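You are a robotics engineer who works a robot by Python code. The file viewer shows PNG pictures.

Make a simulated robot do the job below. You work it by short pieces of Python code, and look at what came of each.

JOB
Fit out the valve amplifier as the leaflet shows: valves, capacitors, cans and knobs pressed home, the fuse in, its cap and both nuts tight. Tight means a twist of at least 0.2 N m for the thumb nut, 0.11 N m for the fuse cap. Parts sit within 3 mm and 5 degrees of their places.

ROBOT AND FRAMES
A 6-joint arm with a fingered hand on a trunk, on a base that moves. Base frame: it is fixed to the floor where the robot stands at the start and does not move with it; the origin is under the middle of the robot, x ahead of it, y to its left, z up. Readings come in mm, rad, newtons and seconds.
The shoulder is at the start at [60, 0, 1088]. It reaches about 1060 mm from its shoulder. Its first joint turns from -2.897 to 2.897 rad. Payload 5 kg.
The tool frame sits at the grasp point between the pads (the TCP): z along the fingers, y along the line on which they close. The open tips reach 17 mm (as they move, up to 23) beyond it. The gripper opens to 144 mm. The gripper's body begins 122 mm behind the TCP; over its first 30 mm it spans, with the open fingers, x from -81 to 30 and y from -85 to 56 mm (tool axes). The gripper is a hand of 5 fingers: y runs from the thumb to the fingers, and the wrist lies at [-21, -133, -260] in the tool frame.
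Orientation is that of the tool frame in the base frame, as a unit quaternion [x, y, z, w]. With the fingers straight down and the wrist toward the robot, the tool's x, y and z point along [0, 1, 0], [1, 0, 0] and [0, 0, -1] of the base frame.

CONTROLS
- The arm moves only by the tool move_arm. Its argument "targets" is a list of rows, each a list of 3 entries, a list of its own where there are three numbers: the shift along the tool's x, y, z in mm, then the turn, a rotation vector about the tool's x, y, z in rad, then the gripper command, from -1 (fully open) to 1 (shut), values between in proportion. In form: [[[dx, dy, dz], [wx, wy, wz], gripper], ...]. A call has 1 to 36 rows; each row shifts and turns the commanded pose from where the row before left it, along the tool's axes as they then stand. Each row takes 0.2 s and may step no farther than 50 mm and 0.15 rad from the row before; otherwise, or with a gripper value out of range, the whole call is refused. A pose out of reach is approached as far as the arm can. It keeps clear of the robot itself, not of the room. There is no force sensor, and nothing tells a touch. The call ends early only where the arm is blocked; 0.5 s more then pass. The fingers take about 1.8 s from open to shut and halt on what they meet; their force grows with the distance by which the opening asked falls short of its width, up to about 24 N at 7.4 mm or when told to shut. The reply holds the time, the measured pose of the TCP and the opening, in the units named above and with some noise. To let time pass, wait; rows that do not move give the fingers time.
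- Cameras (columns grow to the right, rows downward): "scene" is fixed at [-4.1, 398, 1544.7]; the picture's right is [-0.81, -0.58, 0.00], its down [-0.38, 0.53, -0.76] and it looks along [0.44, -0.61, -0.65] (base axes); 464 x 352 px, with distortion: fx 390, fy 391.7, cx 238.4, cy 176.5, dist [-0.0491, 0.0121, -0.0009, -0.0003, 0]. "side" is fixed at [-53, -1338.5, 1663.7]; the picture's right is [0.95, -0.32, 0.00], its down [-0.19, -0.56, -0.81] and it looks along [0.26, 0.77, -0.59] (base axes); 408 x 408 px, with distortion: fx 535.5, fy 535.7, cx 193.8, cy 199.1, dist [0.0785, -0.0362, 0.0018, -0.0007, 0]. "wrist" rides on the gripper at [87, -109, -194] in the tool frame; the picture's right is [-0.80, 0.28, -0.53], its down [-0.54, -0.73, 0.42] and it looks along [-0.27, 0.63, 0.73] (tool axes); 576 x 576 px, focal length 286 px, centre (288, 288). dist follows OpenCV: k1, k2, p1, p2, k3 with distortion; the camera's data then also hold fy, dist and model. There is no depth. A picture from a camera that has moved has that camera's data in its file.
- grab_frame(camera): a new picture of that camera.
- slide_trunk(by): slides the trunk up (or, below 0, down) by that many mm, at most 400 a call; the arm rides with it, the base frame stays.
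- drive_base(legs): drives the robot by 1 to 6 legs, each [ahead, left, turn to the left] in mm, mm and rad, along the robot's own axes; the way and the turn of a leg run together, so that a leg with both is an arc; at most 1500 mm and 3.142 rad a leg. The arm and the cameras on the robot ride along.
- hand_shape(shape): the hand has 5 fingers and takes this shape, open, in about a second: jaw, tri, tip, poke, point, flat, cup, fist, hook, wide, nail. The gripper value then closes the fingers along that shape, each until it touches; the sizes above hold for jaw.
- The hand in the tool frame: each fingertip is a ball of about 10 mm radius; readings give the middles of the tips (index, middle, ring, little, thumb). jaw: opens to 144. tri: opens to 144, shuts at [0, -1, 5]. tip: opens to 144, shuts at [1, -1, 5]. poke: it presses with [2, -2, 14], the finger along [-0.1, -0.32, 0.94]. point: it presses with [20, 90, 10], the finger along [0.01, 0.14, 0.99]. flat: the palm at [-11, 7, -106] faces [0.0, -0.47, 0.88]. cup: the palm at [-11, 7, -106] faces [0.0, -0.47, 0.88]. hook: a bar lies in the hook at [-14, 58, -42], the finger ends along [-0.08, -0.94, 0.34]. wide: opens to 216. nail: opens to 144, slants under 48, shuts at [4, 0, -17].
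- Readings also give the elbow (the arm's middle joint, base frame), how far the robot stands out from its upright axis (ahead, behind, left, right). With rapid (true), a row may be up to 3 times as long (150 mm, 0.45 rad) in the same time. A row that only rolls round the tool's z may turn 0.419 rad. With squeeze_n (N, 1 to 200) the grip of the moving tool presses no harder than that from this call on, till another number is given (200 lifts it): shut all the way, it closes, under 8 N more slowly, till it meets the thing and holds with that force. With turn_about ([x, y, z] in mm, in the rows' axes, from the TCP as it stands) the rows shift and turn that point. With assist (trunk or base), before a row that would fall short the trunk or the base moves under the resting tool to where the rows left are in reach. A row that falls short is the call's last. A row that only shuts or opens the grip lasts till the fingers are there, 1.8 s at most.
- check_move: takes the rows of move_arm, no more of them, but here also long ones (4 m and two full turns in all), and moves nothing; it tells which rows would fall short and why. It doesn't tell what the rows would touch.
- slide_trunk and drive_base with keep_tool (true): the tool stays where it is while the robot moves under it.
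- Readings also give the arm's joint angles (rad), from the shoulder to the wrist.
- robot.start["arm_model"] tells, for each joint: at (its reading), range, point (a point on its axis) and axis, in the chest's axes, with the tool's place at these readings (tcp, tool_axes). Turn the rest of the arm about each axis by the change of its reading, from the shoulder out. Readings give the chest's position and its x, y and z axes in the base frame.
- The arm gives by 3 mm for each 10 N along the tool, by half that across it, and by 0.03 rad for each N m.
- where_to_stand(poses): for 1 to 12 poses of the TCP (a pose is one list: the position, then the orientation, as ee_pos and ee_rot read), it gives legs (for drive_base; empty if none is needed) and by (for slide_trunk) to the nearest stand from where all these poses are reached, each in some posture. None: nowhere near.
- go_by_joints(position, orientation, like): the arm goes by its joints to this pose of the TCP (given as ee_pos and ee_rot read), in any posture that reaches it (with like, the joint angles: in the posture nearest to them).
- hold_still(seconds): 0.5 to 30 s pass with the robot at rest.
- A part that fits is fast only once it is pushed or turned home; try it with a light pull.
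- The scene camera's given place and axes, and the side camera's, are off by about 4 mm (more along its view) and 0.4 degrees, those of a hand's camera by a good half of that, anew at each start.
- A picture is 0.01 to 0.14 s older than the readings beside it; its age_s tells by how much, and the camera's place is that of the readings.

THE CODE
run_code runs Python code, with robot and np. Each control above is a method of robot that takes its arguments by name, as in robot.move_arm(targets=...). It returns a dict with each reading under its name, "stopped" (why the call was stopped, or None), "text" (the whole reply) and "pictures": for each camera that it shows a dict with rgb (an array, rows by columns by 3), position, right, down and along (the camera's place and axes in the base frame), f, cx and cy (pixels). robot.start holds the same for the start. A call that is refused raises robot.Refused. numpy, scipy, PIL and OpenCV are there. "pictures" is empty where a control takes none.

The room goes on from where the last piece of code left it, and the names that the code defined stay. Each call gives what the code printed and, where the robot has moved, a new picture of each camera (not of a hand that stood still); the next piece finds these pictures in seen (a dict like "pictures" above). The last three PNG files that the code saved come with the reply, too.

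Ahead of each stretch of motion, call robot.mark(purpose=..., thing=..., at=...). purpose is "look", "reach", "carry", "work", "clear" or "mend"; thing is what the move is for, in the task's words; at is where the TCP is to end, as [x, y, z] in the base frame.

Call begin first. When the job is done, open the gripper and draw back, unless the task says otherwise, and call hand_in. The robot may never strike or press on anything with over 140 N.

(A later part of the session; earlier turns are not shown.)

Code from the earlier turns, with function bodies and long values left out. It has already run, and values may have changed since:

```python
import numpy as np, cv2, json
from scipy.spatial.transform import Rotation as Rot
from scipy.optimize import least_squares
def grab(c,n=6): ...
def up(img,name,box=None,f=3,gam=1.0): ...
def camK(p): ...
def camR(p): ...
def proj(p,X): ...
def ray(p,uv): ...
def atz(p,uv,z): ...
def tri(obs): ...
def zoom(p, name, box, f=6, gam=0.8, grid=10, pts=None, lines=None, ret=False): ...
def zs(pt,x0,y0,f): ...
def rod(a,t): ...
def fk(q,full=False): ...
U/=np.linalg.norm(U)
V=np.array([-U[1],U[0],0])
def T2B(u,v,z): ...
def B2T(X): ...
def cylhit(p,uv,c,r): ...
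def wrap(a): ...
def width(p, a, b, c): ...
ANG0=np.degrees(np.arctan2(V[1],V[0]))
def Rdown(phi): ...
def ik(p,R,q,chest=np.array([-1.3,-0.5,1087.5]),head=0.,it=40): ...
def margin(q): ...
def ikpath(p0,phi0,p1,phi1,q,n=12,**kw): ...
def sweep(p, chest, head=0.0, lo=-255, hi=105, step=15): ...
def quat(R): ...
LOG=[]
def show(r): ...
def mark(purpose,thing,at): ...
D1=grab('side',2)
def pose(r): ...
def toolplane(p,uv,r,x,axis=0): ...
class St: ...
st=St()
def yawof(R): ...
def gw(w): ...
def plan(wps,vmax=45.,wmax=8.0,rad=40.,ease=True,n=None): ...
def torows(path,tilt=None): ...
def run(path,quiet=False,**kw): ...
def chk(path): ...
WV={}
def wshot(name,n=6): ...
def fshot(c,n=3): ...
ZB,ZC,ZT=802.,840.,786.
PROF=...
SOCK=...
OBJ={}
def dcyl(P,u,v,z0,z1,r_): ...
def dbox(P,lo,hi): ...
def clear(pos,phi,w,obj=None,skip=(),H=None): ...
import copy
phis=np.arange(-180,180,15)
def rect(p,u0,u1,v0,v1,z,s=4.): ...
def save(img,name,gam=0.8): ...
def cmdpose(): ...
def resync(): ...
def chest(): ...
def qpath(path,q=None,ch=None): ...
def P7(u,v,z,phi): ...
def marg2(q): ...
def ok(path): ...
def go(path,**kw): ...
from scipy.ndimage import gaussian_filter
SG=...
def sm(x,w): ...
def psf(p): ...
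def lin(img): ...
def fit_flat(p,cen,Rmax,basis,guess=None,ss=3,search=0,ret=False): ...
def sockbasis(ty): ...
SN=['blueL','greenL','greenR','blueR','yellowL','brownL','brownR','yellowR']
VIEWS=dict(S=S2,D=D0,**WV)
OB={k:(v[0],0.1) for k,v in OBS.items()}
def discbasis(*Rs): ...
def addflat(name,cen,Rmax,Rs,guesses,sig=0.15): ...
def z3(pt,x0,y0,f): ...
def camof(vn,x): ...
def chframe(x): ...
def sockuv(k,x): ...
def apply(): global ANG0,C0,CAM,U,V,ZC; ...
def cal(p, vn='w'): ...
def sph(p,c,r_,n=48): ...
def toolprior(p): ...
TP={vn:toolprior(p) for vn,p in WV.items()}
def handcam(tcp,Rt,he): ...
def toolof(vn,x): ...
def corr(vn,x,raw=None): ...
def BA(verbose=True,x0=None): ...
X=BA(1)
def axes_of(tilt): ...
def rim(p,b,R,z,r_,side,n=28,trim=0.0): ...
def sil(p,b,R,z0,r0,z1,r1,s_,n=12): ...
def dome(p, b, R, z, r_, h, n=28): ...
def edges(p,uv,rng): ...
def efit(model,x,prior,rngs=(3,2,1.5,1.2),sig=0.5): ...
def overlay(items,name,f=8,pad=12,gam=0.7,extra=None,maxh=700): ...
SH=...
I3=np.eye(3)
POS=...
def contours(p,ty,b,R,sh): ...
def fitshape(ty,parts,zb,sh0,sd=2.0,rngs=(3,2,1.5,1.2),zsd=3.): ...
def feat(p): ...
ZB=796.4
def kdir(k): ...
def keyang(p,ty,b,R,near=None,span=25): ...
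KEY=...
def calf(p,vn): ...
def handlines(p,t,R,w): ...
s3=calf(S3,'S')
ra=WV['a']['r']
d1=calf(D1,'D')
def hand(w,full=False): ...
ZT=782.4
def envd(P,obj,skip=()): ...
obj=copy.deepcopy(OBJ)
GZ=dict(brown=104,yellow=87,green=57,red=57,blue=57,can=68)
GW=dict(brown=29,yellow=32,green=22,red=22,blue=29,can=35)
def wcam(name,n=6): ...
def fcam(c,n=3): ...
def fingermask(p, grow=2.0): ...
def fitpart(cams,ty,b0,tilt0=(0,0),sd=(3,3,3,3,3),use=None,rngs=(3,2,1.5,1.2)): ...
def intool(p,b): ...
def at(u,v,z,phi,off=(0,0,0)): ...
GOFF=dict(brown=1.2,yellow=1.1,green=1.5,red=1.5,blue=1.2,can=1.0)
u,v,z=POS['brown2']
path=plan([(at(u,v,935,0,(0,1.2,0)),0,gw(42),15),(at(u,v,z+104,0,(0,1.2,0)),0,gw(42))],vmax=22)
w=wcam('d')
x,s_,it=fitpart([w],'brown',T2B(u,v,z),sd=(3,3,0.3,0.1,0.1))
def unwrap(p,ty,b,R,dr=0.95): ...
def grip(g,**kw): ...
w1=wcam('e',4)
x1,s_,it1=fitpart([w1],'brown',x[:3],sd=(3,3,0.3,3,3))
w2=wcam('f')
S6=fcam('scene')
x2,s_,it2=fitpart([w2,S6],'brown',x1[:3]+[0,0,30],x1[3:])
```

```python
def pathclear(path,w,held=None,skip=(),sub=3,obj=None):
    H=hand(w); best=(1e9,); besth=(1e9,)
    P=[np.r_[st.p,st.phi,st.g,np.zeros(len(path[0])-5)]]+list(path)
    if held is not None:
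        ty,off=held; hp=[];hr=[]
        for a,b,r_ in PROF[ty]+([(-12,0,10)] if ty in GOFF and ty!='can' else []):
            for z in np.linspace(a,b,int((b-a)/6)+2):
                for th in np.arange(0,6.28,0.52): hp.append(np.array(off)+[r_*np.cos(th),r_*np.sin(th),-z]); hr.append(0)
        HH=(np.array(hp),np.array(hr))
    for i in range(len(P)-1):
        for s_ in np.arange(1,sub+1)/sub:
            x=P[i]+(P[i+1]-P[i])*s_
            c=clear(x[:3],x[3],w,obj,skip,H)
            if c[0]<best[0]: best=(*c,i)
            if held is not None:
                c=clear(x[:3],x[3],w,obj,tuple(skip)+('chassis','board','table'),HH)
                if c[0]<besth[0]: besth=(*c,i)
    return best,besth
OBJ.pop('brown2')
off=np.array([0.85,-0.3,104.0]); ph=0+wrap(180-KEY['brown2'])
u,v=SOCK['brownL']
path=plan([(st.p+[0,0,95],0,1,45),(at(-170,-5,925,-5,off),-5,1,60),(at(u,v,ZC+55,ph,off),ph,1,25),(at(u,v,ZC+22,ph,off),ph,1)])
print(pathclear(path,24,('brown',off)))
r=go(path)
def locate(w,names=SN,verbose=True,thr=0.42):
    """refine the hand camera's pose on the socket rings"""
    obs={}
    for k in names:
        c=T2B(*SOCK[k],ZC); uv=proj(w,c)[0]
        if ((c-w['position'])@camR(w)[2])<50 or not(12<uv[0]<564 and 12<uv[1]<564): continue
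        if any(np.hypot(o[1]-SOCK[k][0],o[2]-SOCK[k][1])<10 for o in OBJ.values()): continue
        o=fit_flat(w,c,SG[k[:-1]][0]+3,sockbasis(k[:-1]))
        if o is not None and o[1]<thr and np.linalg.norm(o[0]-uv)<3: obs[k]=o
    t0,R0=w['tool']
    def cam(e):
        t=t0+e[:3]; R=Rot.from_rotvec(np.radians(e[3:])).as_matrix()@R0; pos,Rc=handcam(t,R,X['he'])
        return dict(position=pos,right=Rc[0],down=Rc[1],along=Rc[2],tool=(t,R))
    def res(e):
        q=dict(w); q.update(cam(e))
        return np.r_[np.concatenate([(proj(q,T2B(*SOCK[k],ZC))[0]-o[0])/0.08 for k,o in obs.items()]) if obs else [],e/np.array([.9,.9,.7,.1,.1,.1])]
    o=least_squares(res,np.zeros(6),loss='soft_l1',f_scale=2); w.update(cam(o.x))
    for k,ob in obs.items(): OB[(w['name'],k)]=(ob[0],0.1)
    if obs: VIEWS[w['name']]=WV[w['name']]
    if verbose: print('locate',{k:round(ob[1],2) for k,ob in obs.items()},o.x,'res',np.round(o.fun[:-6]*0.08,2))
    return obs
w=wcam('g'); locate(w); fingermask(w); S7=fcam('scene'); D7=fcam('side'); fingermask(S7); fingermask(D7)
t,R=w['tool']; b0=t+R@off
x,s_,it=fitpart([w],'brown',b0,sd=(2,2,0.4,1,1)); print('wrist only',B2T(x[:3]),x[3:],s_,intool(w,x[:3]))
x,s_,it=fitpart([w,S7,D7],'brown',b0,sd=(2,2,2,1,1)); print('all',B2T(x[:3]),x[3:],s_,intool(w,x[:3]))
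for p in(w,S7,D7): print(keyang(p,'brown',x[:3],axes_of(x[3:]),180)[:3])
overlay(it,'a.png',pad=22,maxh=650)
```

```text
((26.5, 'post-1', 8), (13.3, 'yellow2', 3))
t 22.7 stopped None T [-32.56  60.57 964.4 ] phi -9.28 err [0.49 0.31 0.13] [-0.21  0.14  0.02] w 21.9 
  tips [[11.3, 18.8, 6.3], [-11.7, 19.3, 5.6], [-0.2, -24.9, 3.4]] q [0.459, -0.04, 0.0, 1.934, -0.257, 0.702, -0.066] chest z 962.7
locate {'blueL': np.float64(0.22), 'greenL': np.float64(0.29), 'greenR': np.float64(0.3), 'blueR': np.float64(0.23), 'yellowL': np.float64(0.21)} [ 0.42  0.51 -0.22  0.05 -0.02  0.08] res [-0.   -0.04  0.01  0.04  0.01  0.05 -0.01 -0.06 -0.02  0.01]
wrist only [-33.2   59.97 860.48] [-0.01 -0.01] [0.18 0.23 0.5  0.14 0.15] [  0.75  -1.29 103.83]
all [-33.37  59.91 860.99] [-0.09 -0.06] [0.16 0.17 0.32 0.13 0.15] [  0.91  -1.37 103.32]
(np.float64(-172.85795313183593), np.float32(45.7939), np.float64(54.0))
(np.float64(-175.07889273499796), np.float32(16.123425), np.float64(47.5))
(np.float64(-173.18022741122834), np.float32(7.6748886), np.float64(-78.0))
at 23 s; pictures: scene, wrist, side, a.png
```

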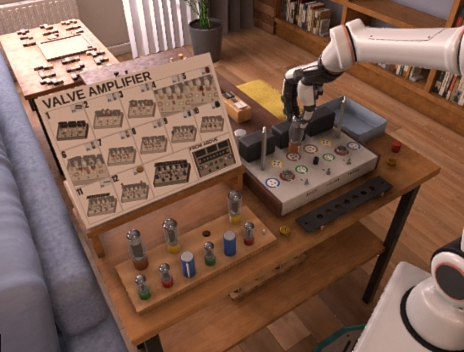

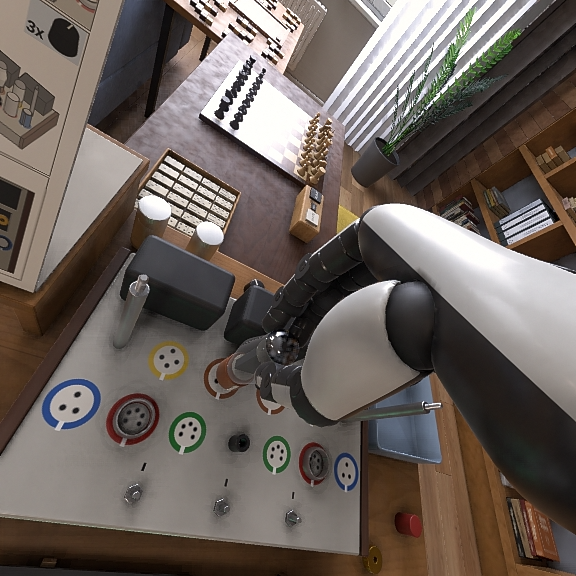

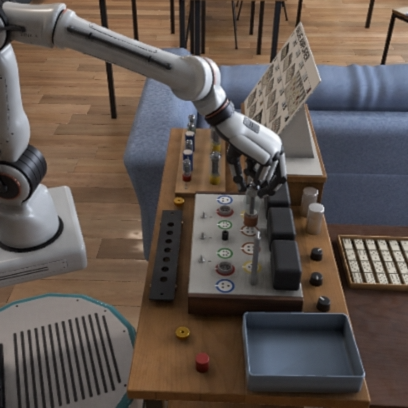

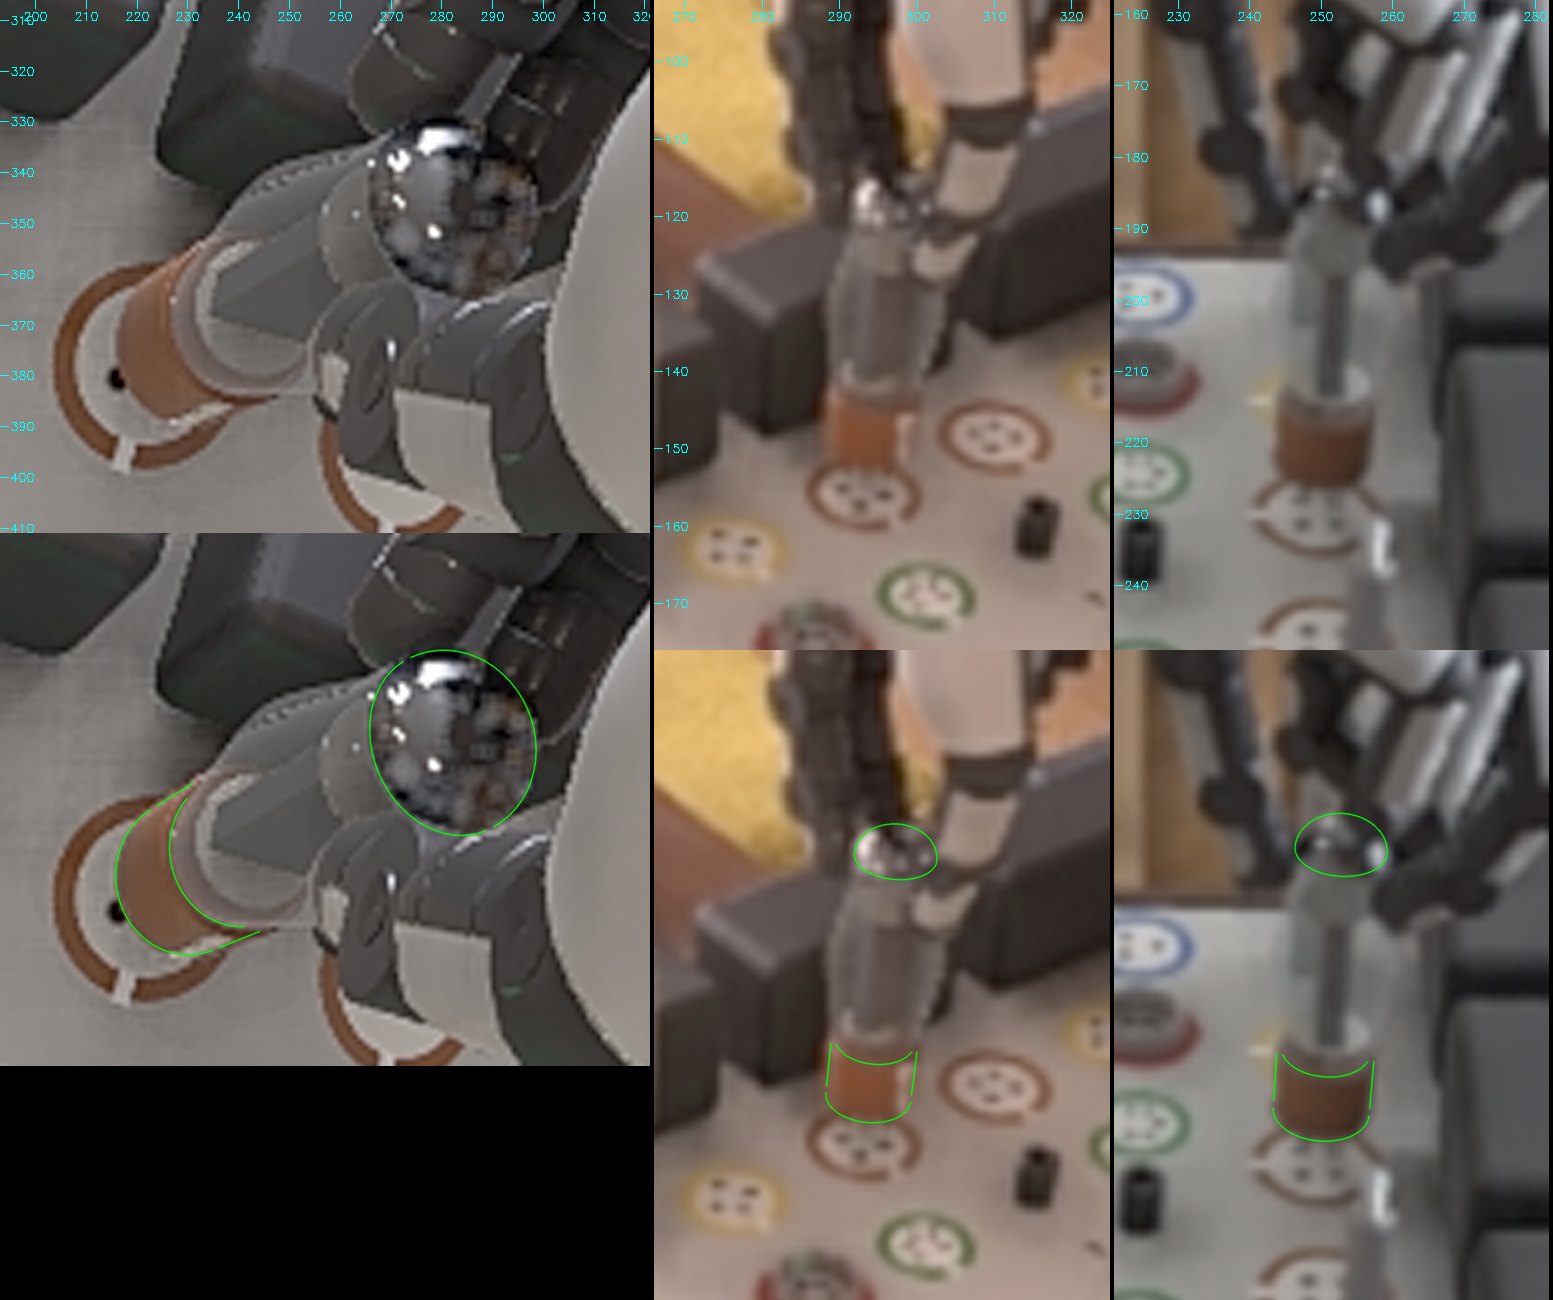

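```python
def boxedges(p,b,R,kap,a,t,z0,z1,zvis=None):
    n=kdir(kap); e=np.array([-n[1],n[0],0]); o=R.T@(p['position']-b)
    cs=[s1*a*e+s2*t*n for s1,s2 in((1,1),(-1,1),(-1,-1),(1,-1))]; nr=[n,-e,-n,e]
    vis=[(o-cs[i])@nr[i]>0 for i in range(4)]; Z=np.array([0,0,1.]); out=[]
    for i in range(4):
        if vis[i]: out.append(np.linspace(cs[i]+z0*Z,cs[(i+1)%4]+z0*Z,14)[1:-1])
        if vis[i]!=vis[i-1]: out.append(np.linspace(cs[i]+z0*Z,cs[i]+(zvis or z1)*Z,16)[1:])
    return [b+q@R.T for q in out]
def boxmodel(p,b,R,kap,kap0,a,t,z0,zv):
    # visibility fixed by kap0 so that the edge list keeps its length
    n0=kdir(kap0); e0=np.array([-n0[1],n0[0],0]); o=R.T@(p['position']-b); nr=[n0,-e0,-n0,e0]; vis=[o@q>(t if i%2==0 else a) for i,q in enumerate(nr)]
    n=kdir(kap); e=np.array([-n[1],n[0],0]); cs=[s1*a*e+s2*t*n for s1,s2 in((1,1),(-1,1),(-1,-1),(1,-1))]; Z=np.array([0,0,1.]); out=[]
    for i in range(4):
        if vis[i]: out.append(np.linspace(cs[i]+z0*Z,cs[(i+1)%4]+z0*Z,14)[1:-1])
        if vis[i]!=vis[i-1]: out.append(np.linspace(cs[i]+z0*Z,cs[i]+zv*Z,16)[1:])
    return [b+q@R.T for q in out]
def feat2(p):
    q=dict(p); im=np.clip(p['rgb'].astype(np.float32),0,170)/100.; m=im.mean(2,keepdims=True)
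    q['feat']=gaussian_filter(np.concatenate([(im-m)*1.0,m*1.5],2),(0.5,0.5,0)); return q
cc={v:feat2(CAM[v]) for v in('w0','c','d','S')}
xd=fitpart([CAM['d']],'brown',T2B(*POS['brown2']),sd=(3,3,0.3,0.1,0.1))[0]; dsh=xd[:3]-T2B(*POS['brown2'])
def model(x):
    out=[]
    for n,kk,k0 in(('brown2',x[3],-170),('brown1',x[4],-33)):
        for v in cc:
            out+=[(cc[v],P) for P in boxmodel(cc[v],T2B(*POS[n])+(dsh if v=='d' else 0),I3,kk,k0,x[0],x[1],x[2],62)]
    return out
x0=np.array([10.5,3,33,-170,-33]); xb,s_,E=efit(model,x0,lambda x:(x-x0)/np.array([2,2,5,10,15]),(3,2,1.5,1.2)); print(xb,s_)
it=model(xb); n1=len([1 for v in cc for P in boxmodel(cc[v],T2B(*POS['brown2']),I3,-170,-170,10,3,33,62)])
overlay(it[:n1],'a.png',maxh=420); overlay(it[n1:],'b.png',maxh=420)
```

```text
Traceback (most recent call last):
  File "code36", line 29, in <module>
    x0=np.array([10.5,3,33,-170,-33]); xb,s_,E=efit(model,x0,lambda x:(x-x0)/np.array([2,2,5,10,15]),(3,2,1.5,1.2)); print(xb,s_)
                                               ~~~~^^^^^^^^^^^^^^^^^^^^^^^^^^^^^^^^^^^^^^^^^^^^^^^^^^^^^^^^^^^^^^^^
  File "code27", line 118, in efit
    o=least_squares(res,x,loss='cauchy' if rg<2.5 else 'soft_l1',f_scale=1.0,max_nfev=12); x=o.x
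  File "code27", line 117, in res
    return np.concatenate([((proj(it[0],it[1])-e)*nm).sum(1)*w/sig for it,(e,nm,w) in zip(model(x),E)]+[prior(x)])
                             ~~~~~~~~~~~~~~~~~^~
ValueError: operands could not be broadcast together with shapes (15,2) (12,2)
at 23 s; pictures: none, as the robot has not moved
```

```python
def boxmodel(p,b,R,kap,kap0,a,t,z0,zv,a0=10.5,t0=3):
    n0=kdir(kap0); e0=np.array([-n0[1],n0[0],0]); o=R.T@(p['position']-b); nr=[n0,-e0,-n0,e0]; vis=[o@q>(t0 if i%2==0 else a0) for i,q in enumerate(nr)]
    n=kdir(kap); e=np.array([-n[1],n[0],0]); cs=[s1*a*e+s2*t*n for s1,s2 in((1,1),(-1,1),(-1,-1),(1,-1))]; Z=np.array([0,0,1.]); out=[]
    for i in range(4):
        if vis[i]: out.append(np.linspace(cs[i]+z0*Z,cs[(i+1)%4]+z0*Z,14)[1:-1])
        if vis[i]!=vis[i-1]: out.append(np.linspace(cs[i]+z0*Z,cs[i]+zv*Z,16)[1:])
    return [b+q@R.T for q in out]
xb,s_,E=efit(model,x0,lambda x:(x-x0)/np.array([2,2,5,10,15]),(3,2,1.5,1.2)); print(xb,s_)
it=model(xb); n1=len([1 for v in cc for P in boxmodel(cc[v],T2B(*POS['brown2']),I3,-170,-170,10,3,33,62)])
overlay(it[:n1],'a.png',maxh=420); overlay(it[n1:],'b.png',maxh=420)
```

```text
[  10.15    4.42   35.27 -169.5   -30.88] [0.1  0.07 0.23 0.97 0.6 ]
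at 23 s; pictures: a.png, b.png
```

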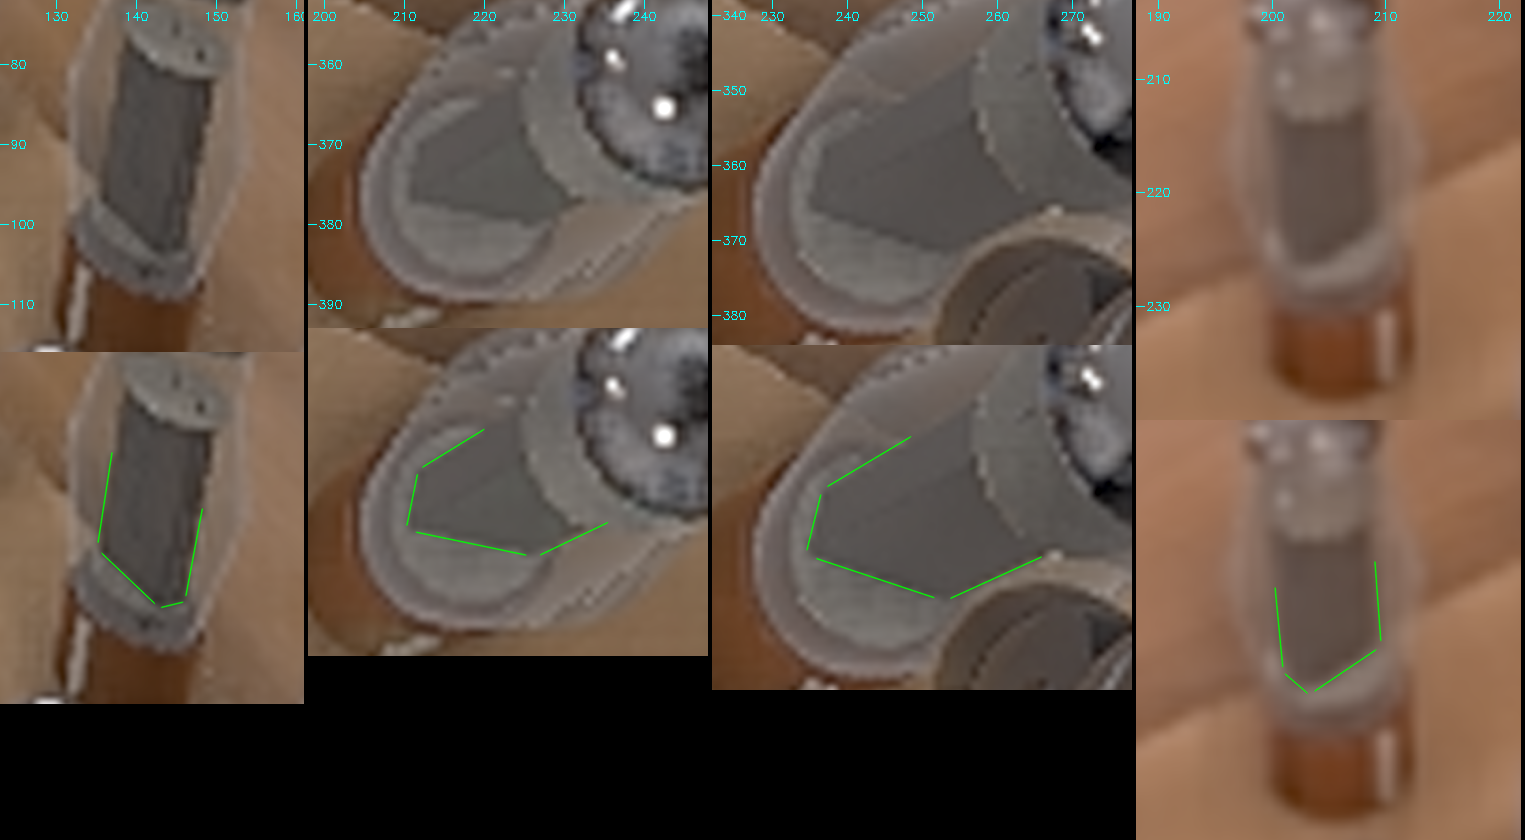

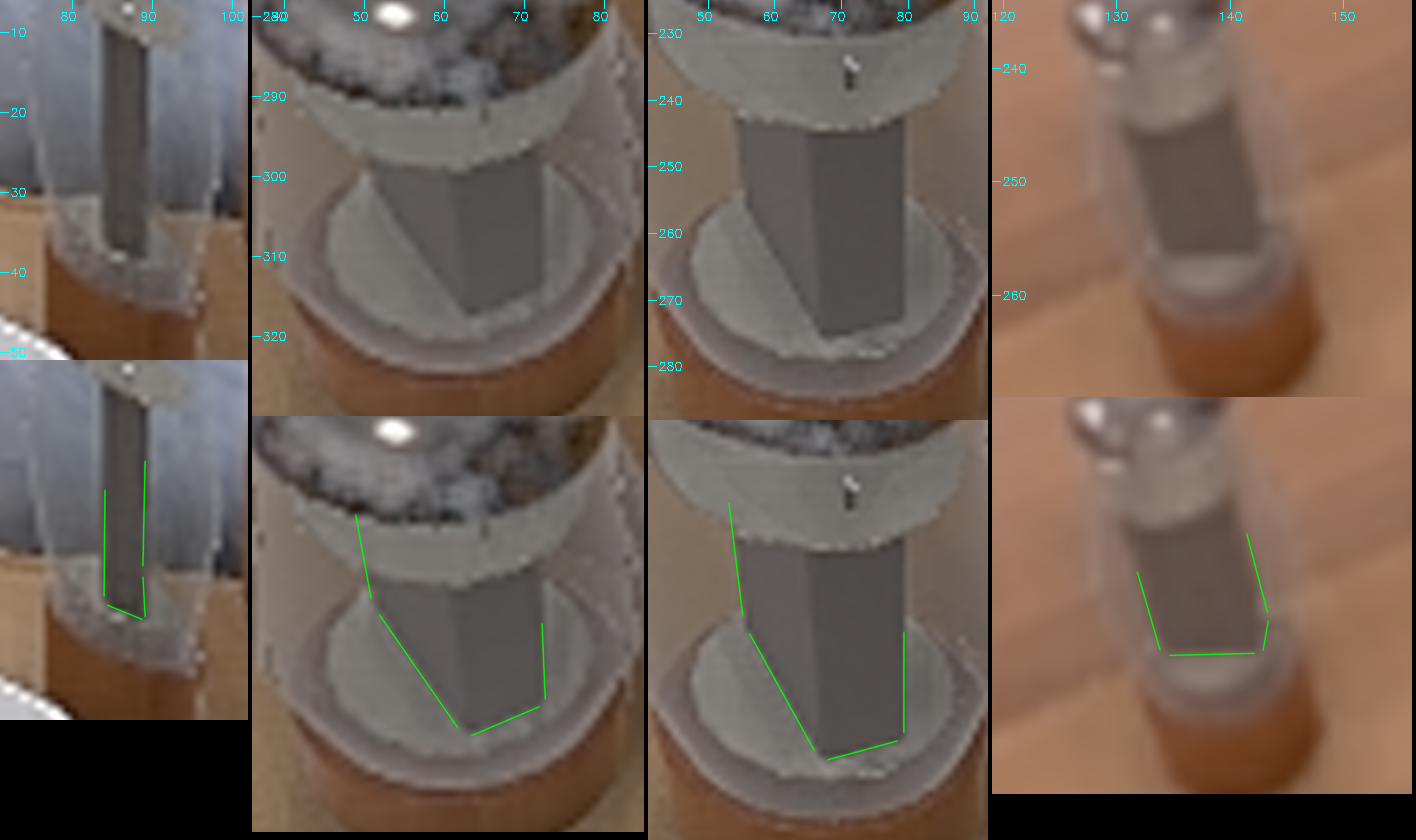

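```python
PL=dict(brown=(10.15,4.42,35.3,62))
KEY['brown1']=-30.9
def platekey(cams,ty,b,R,k0,sdk=8,name=None):
    cs=[feat2(p) for p in cams]; a,t,z0,zv=PL[ty]
    def model(x): return [(p,P) for p in cs for P in boxmodel(p,b+[x[1],x[2],0],R,x[0],k0,a,t,z0,zv,a,t)]
    x0=np.array([k0,0,0.]); x,s_,E=efit(model,x0,lambda x:(x-x0)/np.array([sdk,.3,.3]),(2.5,2,1.5,1.2))
    if name: overlay(model(x),name,maxh=420)
    return wrap(x[0]),s_[0],x[1:]
print(platekey([w],'brown',x[:3],axes_of(x[3:]),180))
print(platekey([w,S7,D7],'brown',x[:3],axes_of(x[3:]),180,name='a.png'))
print(platekey([CAM['d']],'brown',xd[:3],I3,-170),platekey([CAM['e']],'brown',x1[:3],axes_of(x1[3:]),-170),platekey([CAM['f']],'brown',x2[:3],axes_of(x2[3:]),-170))
```

```text
(np.float64(-176.77066596187854), np.float64(1.3467457977499544), array([-0.25, -0.07]))
(np.float64(-178.13224670472607), np.float64(1.2980351114888777), array([-0.23, -0.23]))
(np.float64(-169.37648768458862), np.float64(1.2137003431490836), array([-0.13, -0.05])) (np.float64(-167.66011074225682), np.float64(1.4297515386810202), array([-0.14, -0.05])) (np.float64(-167.12706031317842), np.float64(1.3789607740163166), array([-0.04, -0.08]))
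at 23 s; pictures: a.png
```

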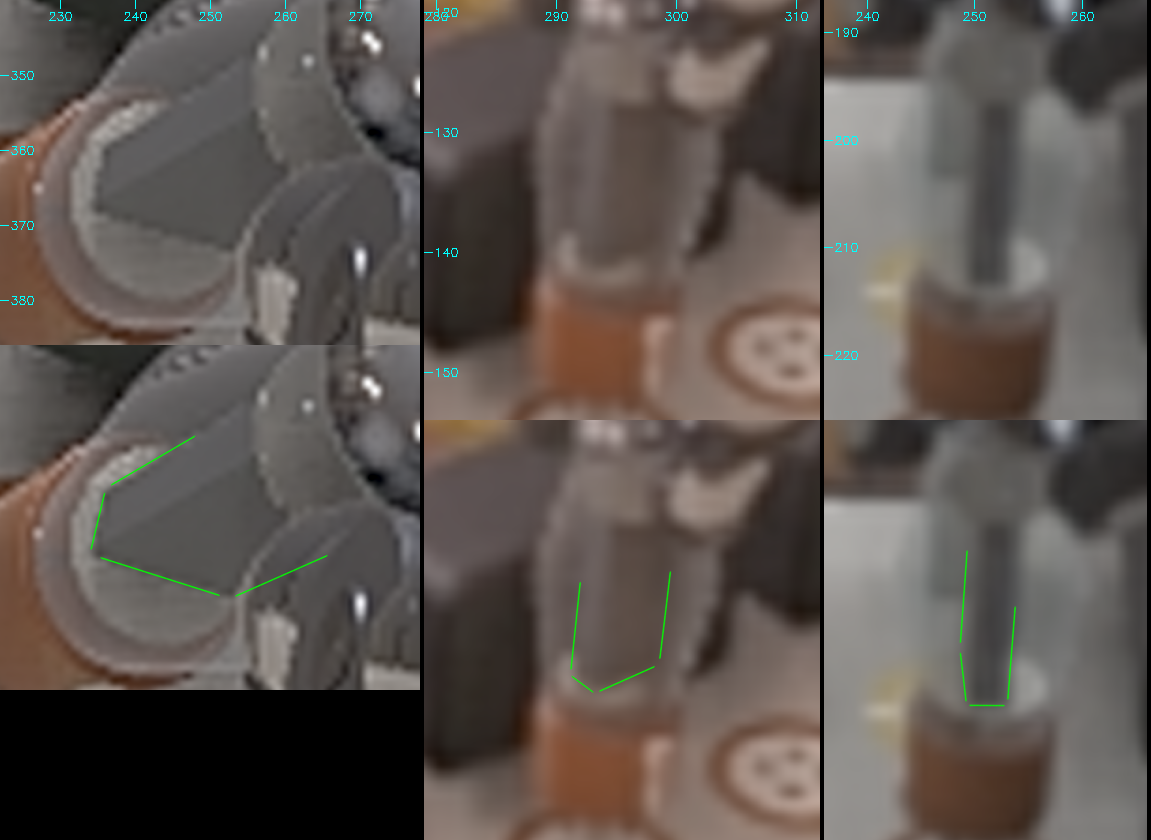

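```python
def descend(dxy,dphi,dzs,**kw):
    p0=st.p.copy(); ph=st.phi+dphi
    return run([np.r_[p0+np.r_[dxy[:2],-dz],ph,st.g] for dz in dzs],**kw)
def look(name,ty,off,sock,k0=180,fixed=True,pic='a.png',sdz=1.5):
    w=wcam(name); locate(w); fingermask(w); cams=[w]
    if fixed:
        for c in('scene','side'):
            p=fcam(c); fingermask(p); cams.append(p)
    t,R=w['tool']; b0=t+R@off
    x,s_,it=fitpart(cams,ty,b0,sd=(2,2,sdz,1.5,1.5)); T=B2T(x[:3])
    print('base rel. socket',T-[*SOCK[sock],ZC],'tilt',x[3:],'sd',s_,'in tool',intool(w,x[:3]))
    if ty in PL: print('plate key',platekey([w],ty,x[:3],axes_of(x[3:]),k0))
    print('stripe',[np.round(keyang(p,ty,x[:3],axes_of(x[3:]),k0)[:3],1) for p in cams[:2] if keyang(p,ty,x[:3],axes_of(x[3:]),k0)[0] is not None])
    overlay(it,pic,pad=20,maxh=560); return x,cams
mark('work','brown valve',T2B(*SOCK['brownL'],ZC+104))
dxy=T2B(*SOCK['brownL'],0)-x[:3]
r=descend(dxy,-3.5,[5,9,12,14.5,16.5,18.5])
off=np.array([0.85,-1.3,103.5])
x,cams=look('h','brown',off,'brownL')
```

```text
t 24.2 stopped None T [-30.86  61.44 949.5 ] phi -12.82 err [ 0.69 -1.17  3.73] [ 0.1   0.05 -0.02] w 21.7 
  tips [[13.5, 18.9, 5.8], [-11.7, 19.3, 5.6], [-0.2, -24.9, 3.4]] q [0.443, -0.026, 0.0, 1.96, -0.333, 0.667, 0.082] chest z 962.7
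locate {'blueL': np.float64(0.21), 'greenL': np.float64(0.29), 'greenR': np.float64(0.29), 'blueR': np.float64(0.23), 'yellowL': np.float64(0.21)} [ 0.46  0.78 -0.77 -0.07  0.03  0.04] res [ 0.03 -0.04 -0.03  0.03 -0.    0.03  0.03 -0.05 -0.03  0.02]
base rel. socket [-0.4   0.41  6.3 ] tilt [ 0.66 -0.06] sd [0.16 0.18 0.31 0.17 0.17] in tool [  1.63  -1.65 103.5 ]
plate key (np.float64(-179.19734370297328), np.float64(1.3651522944424606), array([-0.27,  0.06]))
stripe [array([-175.6,   42.5,   55. ]), array([-177.3,   16.9,   45. ])]
at 24 s; pictures: scene, wrist, side, a.png
```

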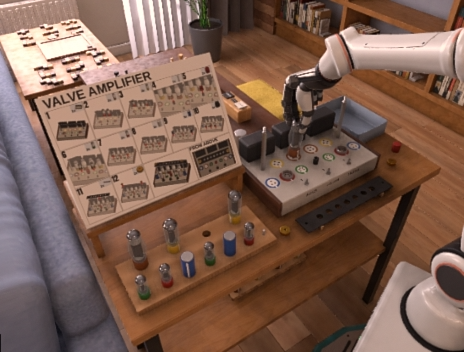

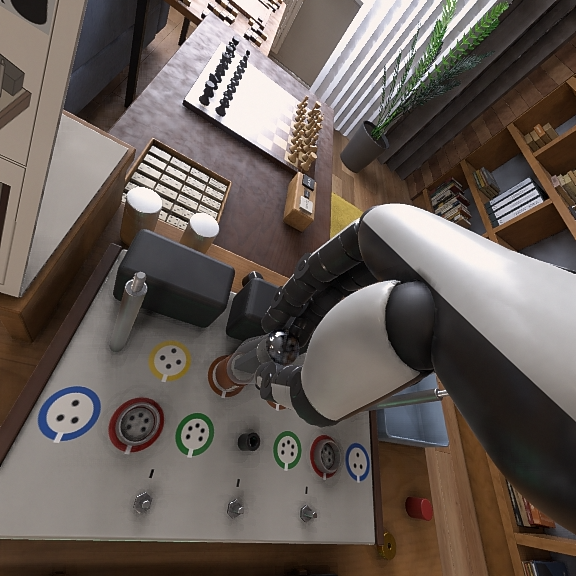

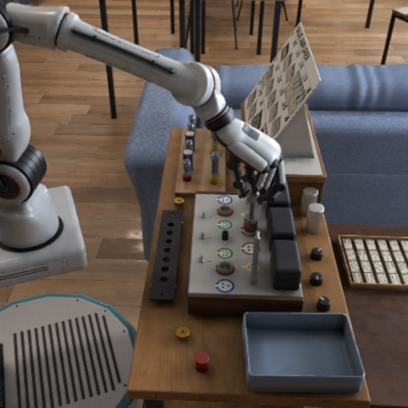

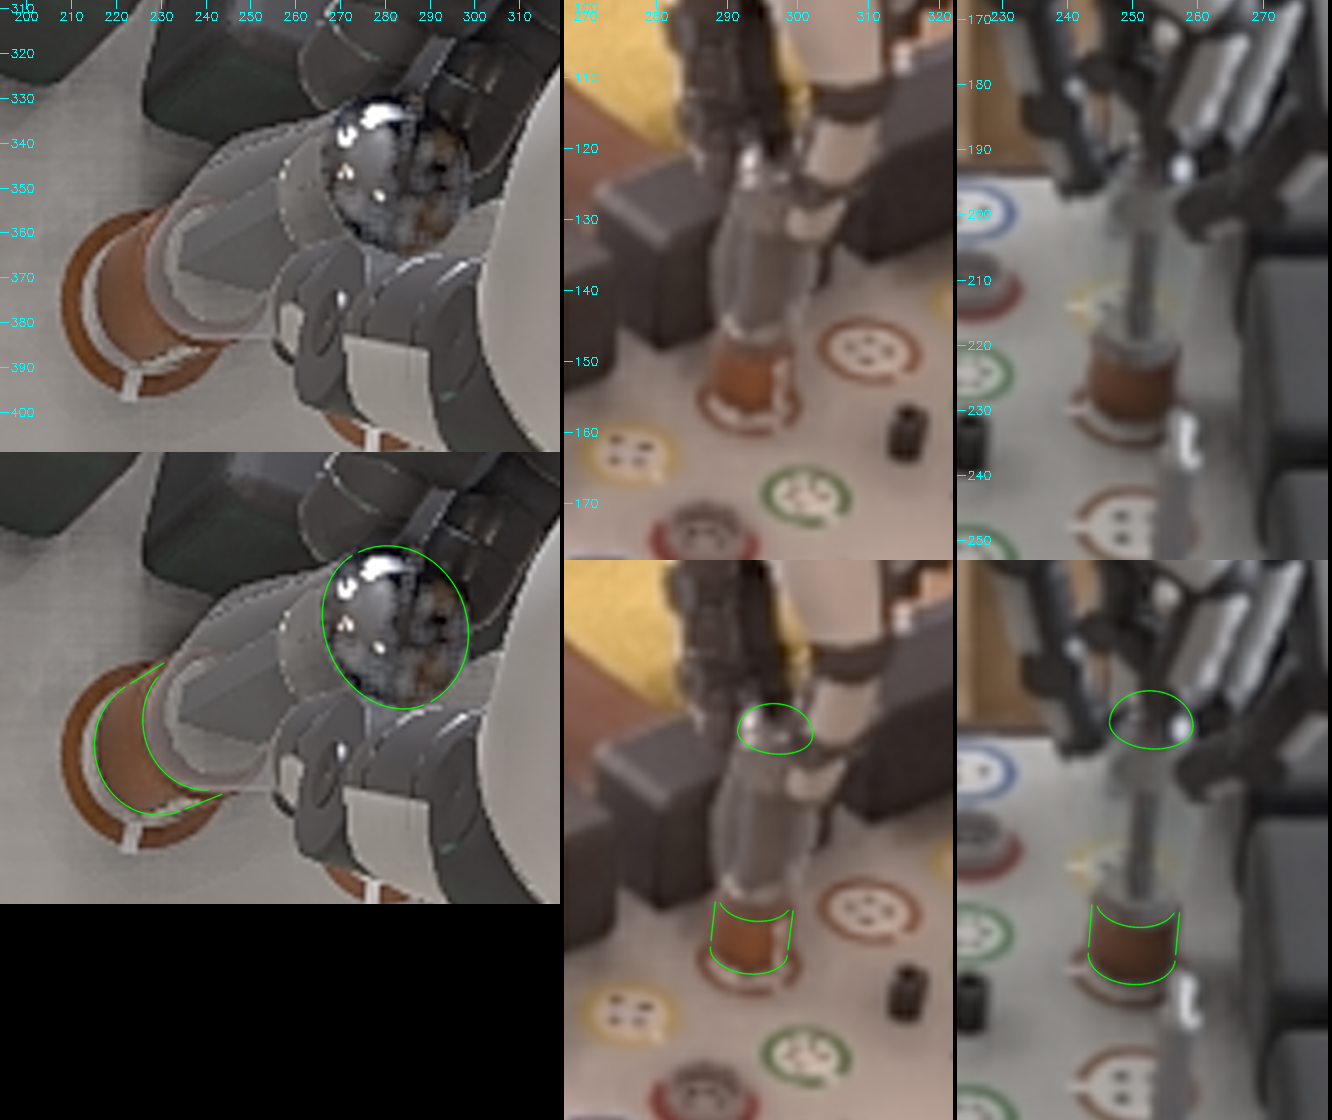

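```python
r=descend(-0.8*U-0.4*V,0,[1.5,3,4.5])
x,cams=look('i','brown',np.array([1.2,-1.4,103.5]),'brownL')
print(B2T(st.p),B2T(cams[0]['tool'][0]))
```

```text
t 25.1 stopped None T [-32.78  60.59 945.4 ] phi -12.82 err [0.67 0.04 4.13] [-0.05 -0.15 -0.02] w 21.7 
  tips [[13.5, 18.9, 5.8], [-11.7, 19.3, 5.6], [-0.2, -24.9, 3.4]] q [0.442, -0.028, 0.0, 1.967, -0.335, 0.656, 0.091] chest z 962.8
locate {'blueL': np.float64(0.21), 'greenL': np.float64(0.3), 'greenR': np.float64(0.31), 'blueR': np.float64(0.24), 'yellowL': np.float64(0.22)} [ 0.12 -0.76  0.65 -0.07  0.05  0.  ] res [ 0.01 -0.04 -0.01  0.02  0.02  0.05  0.02 -0.05 -0.02  0.02]
base rel. socket [-0.78  0.4   5.11] tilt [ 0.19 -0.13] sd [0.19 0.18 0.32 0.13 0.16] in tool [  1.4   -1.63 102.98]
plate key (np.float64(-179.7110698152021), np.float64(1.400644187102156), array([-0.42, -0.01]))
stripe [array([-174.7,   36.5,   55.5]), array([-176.3,   17.2,   46. ])]
[-32.5   59.98 941.27] [-32.23  61.57 946.37]
at 25 s; pictures: scene, wrist, side, a.png
```

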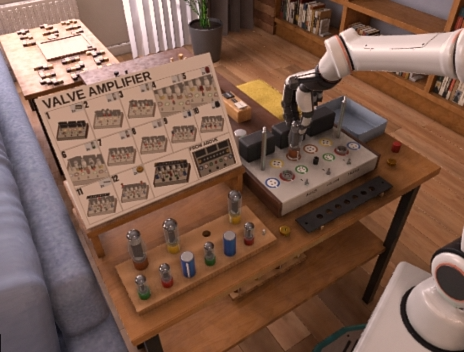

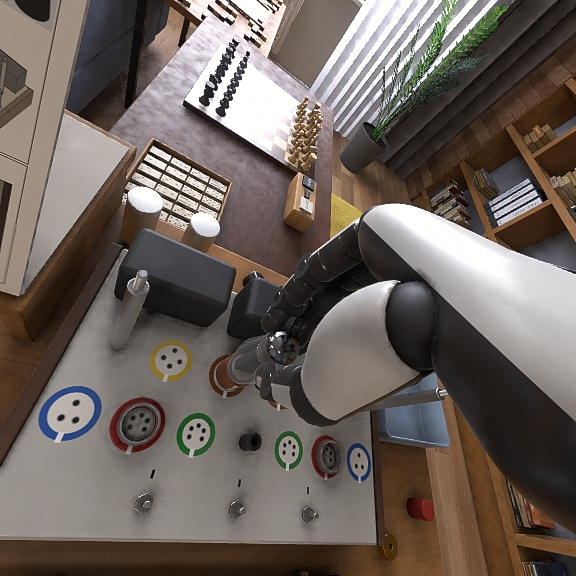

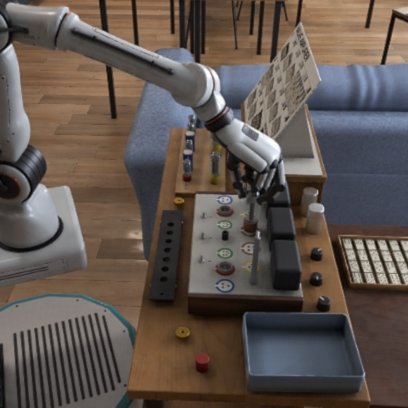

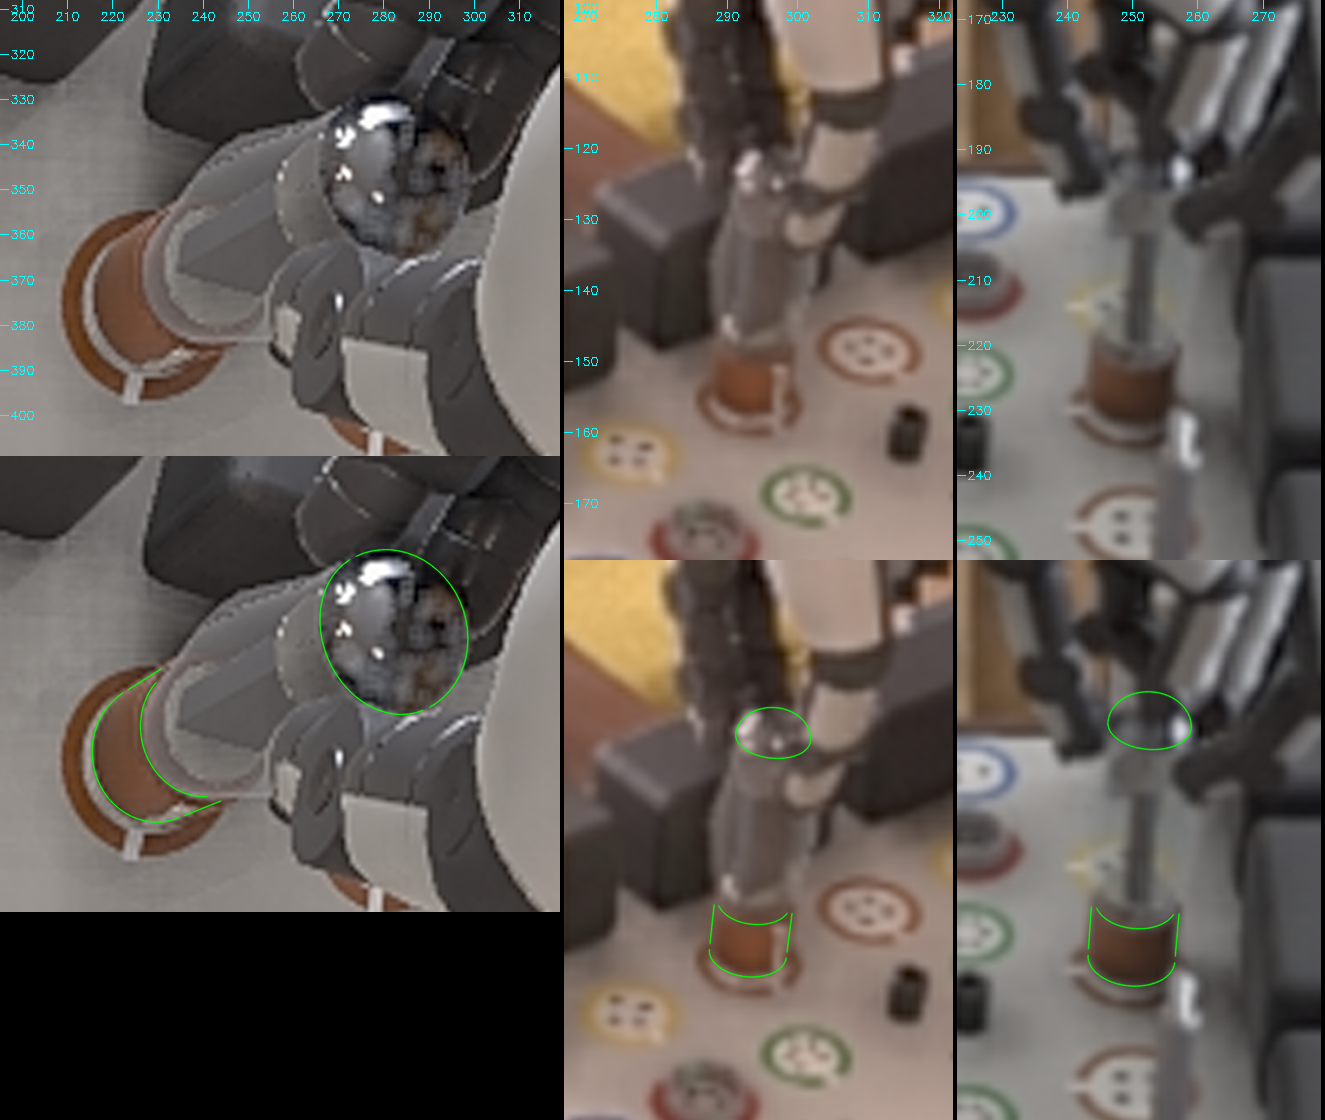

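```python
r=descend(0.3*U-0.4*V,0,[1.5,3])
x,cams=look('j','brown',np.array([1.3,-1.5,103]),'brownL')
print(B2T(st.p),B2T(cams[0]['tool'][0]))
```

```text
t 25.8 stopped None T [-31.55  59.35 944.6 ] phi -12.82 err [-0.45 -0.53  6.33] [-0.15 -0.21 -0.02] w 21.8 
  tips [[13.5, 18.9, 5.8], [-11.7, 19.3, 5.6], [-0.2, -24.9, 3.4]] q [0.442, -0.028, 0.0, 1.97, -0.335, 0.651, 0.093] chest z 963.1
locate {'blueL': np.float64(0.21), 'greenL': np.float64(0.29), 'greenR': np.float64(0.29), 'blueR': np.float64(0.23), 'yellowL': np.float64(0.21)} [ 0.87  0.13 -0.11 -0.03  0.02  0.02] res [ 0.01 -0.04 -0.01  0.02  0.01  0.05  0.01 -0.05 -0.03  0.03]
base rel. socket [-0.86  0.46  4.52] tilt [ 0.18 -0.31] sd [0.18 0.19 0.32 0.16 0.16] in tool [  1.48  -1.75 102.61]
plate key (np.float64(-179.45958960461792), np.float64(1.4029026811903516), array([-0.45, -0.02]))
stripe [array([-174.8,   35.3,   55.5]), array([-175.2,   16.3,   47. ])]
[-32.2   59.58 938.27] [-32.14  61.47 945.41]
at 26 s; pictures: scene, wrist, side, a.png
```

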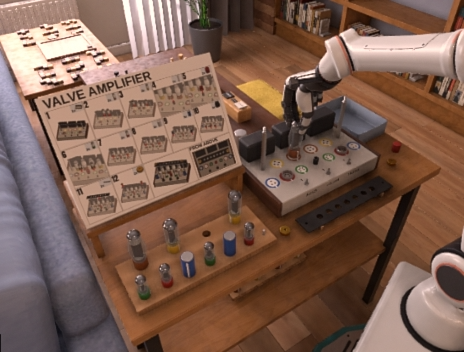

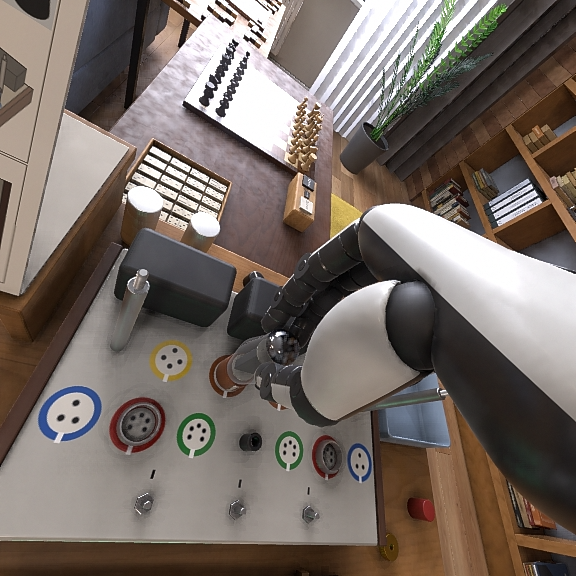

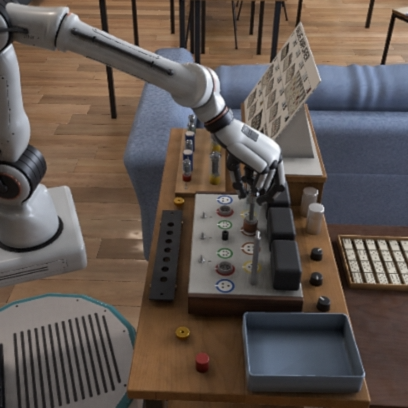

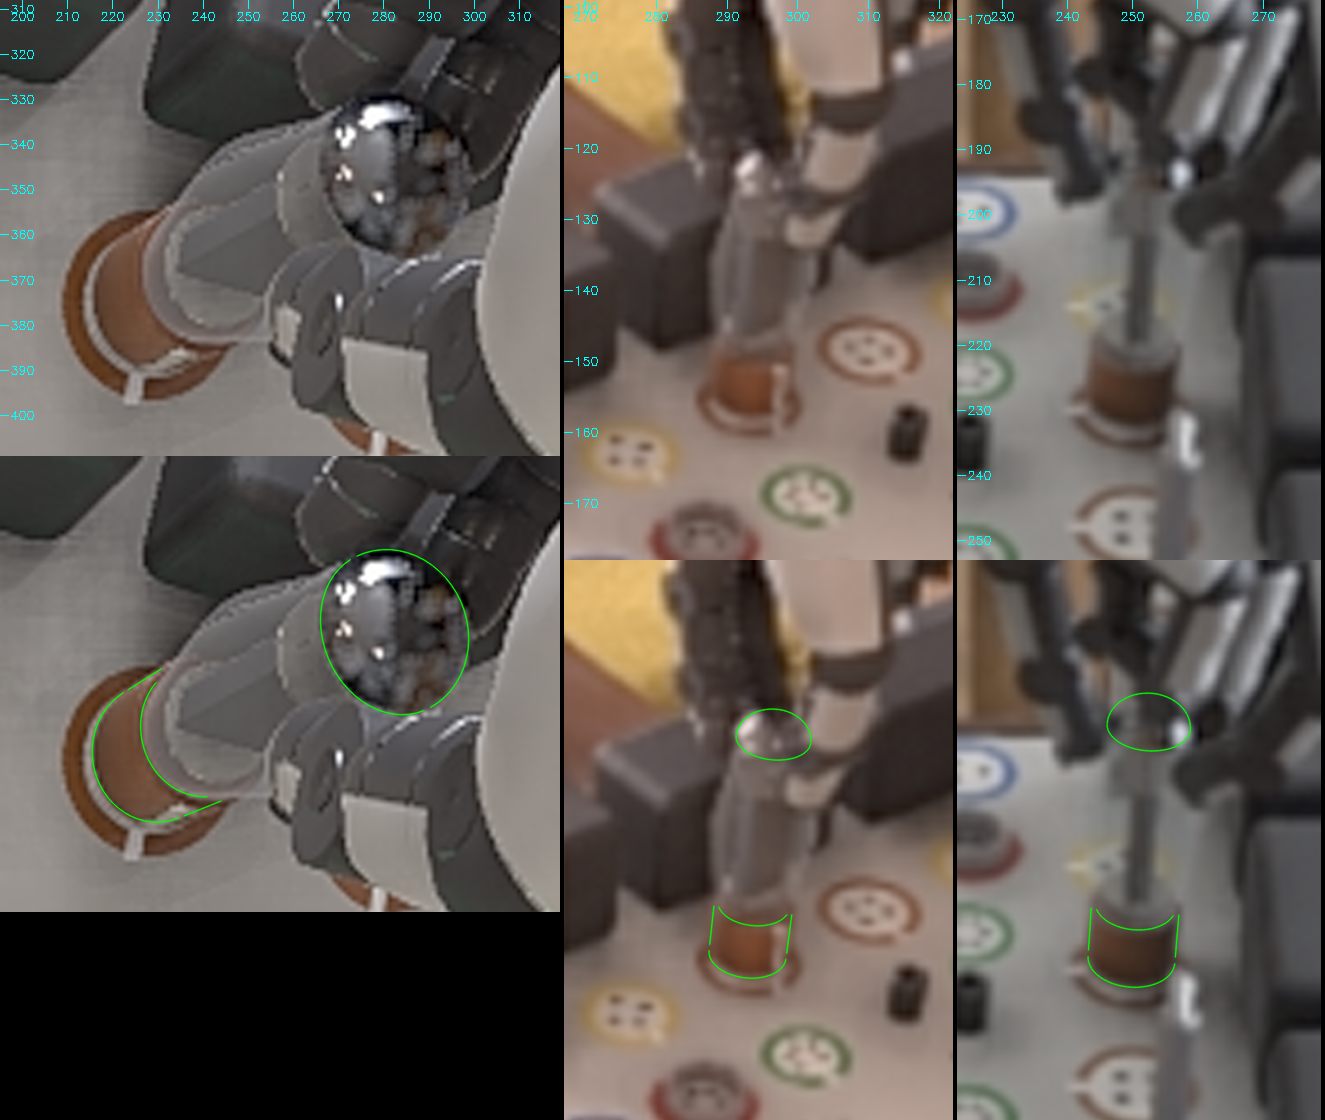

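```python
camsj=cams
r=descend(0.4*U-0.2*V,0,[-4,-8,-11])
x,cams=look('k','brown',np.array([1.3,-1.5,103]),'brownL')
print(B2T(st.p),B2T(cams[0]['tool'][0]))
```

```text
t 26.5 stopped None T [-32.12  59.45 946.9 ] phi -12.72 err [ 0.18  0.27 -2.37] [0.15 0.21 0.08] w 21.2 
  tips [[13.5, 18.9, 5.8], [-12.7, 17.3, 5.3], [-0.2, -24.9, 3.4]] q [0.442, -0.03, 0.0, 1.963, -0.335, 0.667, 0.084] chest z 962.0
locate {'blueL': np.float64(0.21), 'greenL': np.float64(0.28), 'greenR': np.float64(0.3), 'blueR': np.float64(0.24), 'yellowL': np.float64(0.21)} [ 0.52 -0.58 -0.61 -0.05  0.01  0.01] res [ 0.03 -0.04 -0.02  0.02  0.    0.04  0.01 -0.05 -0.03  0.02]
base rel. socket [-0.75  0.2   4.59] tilt [ 0.05 -0.47] sd [0.18 0.18 0.34 0.13 0.14] in tool [  1.68  -0.47 103.44]
plate key (np.float64(-179.78303344426905), np.float64(1.3441641495655012), array([-0.46,  0.05]))
stripe [array([-174.5,   42.6,   57. ]), array([-175.9,   18.4,   46.5])]
[-31.8   59.38 949.27] [-32.08  60.79 946.3 ]
at 27 s; pictures: scene, wrist, side, a.png
```

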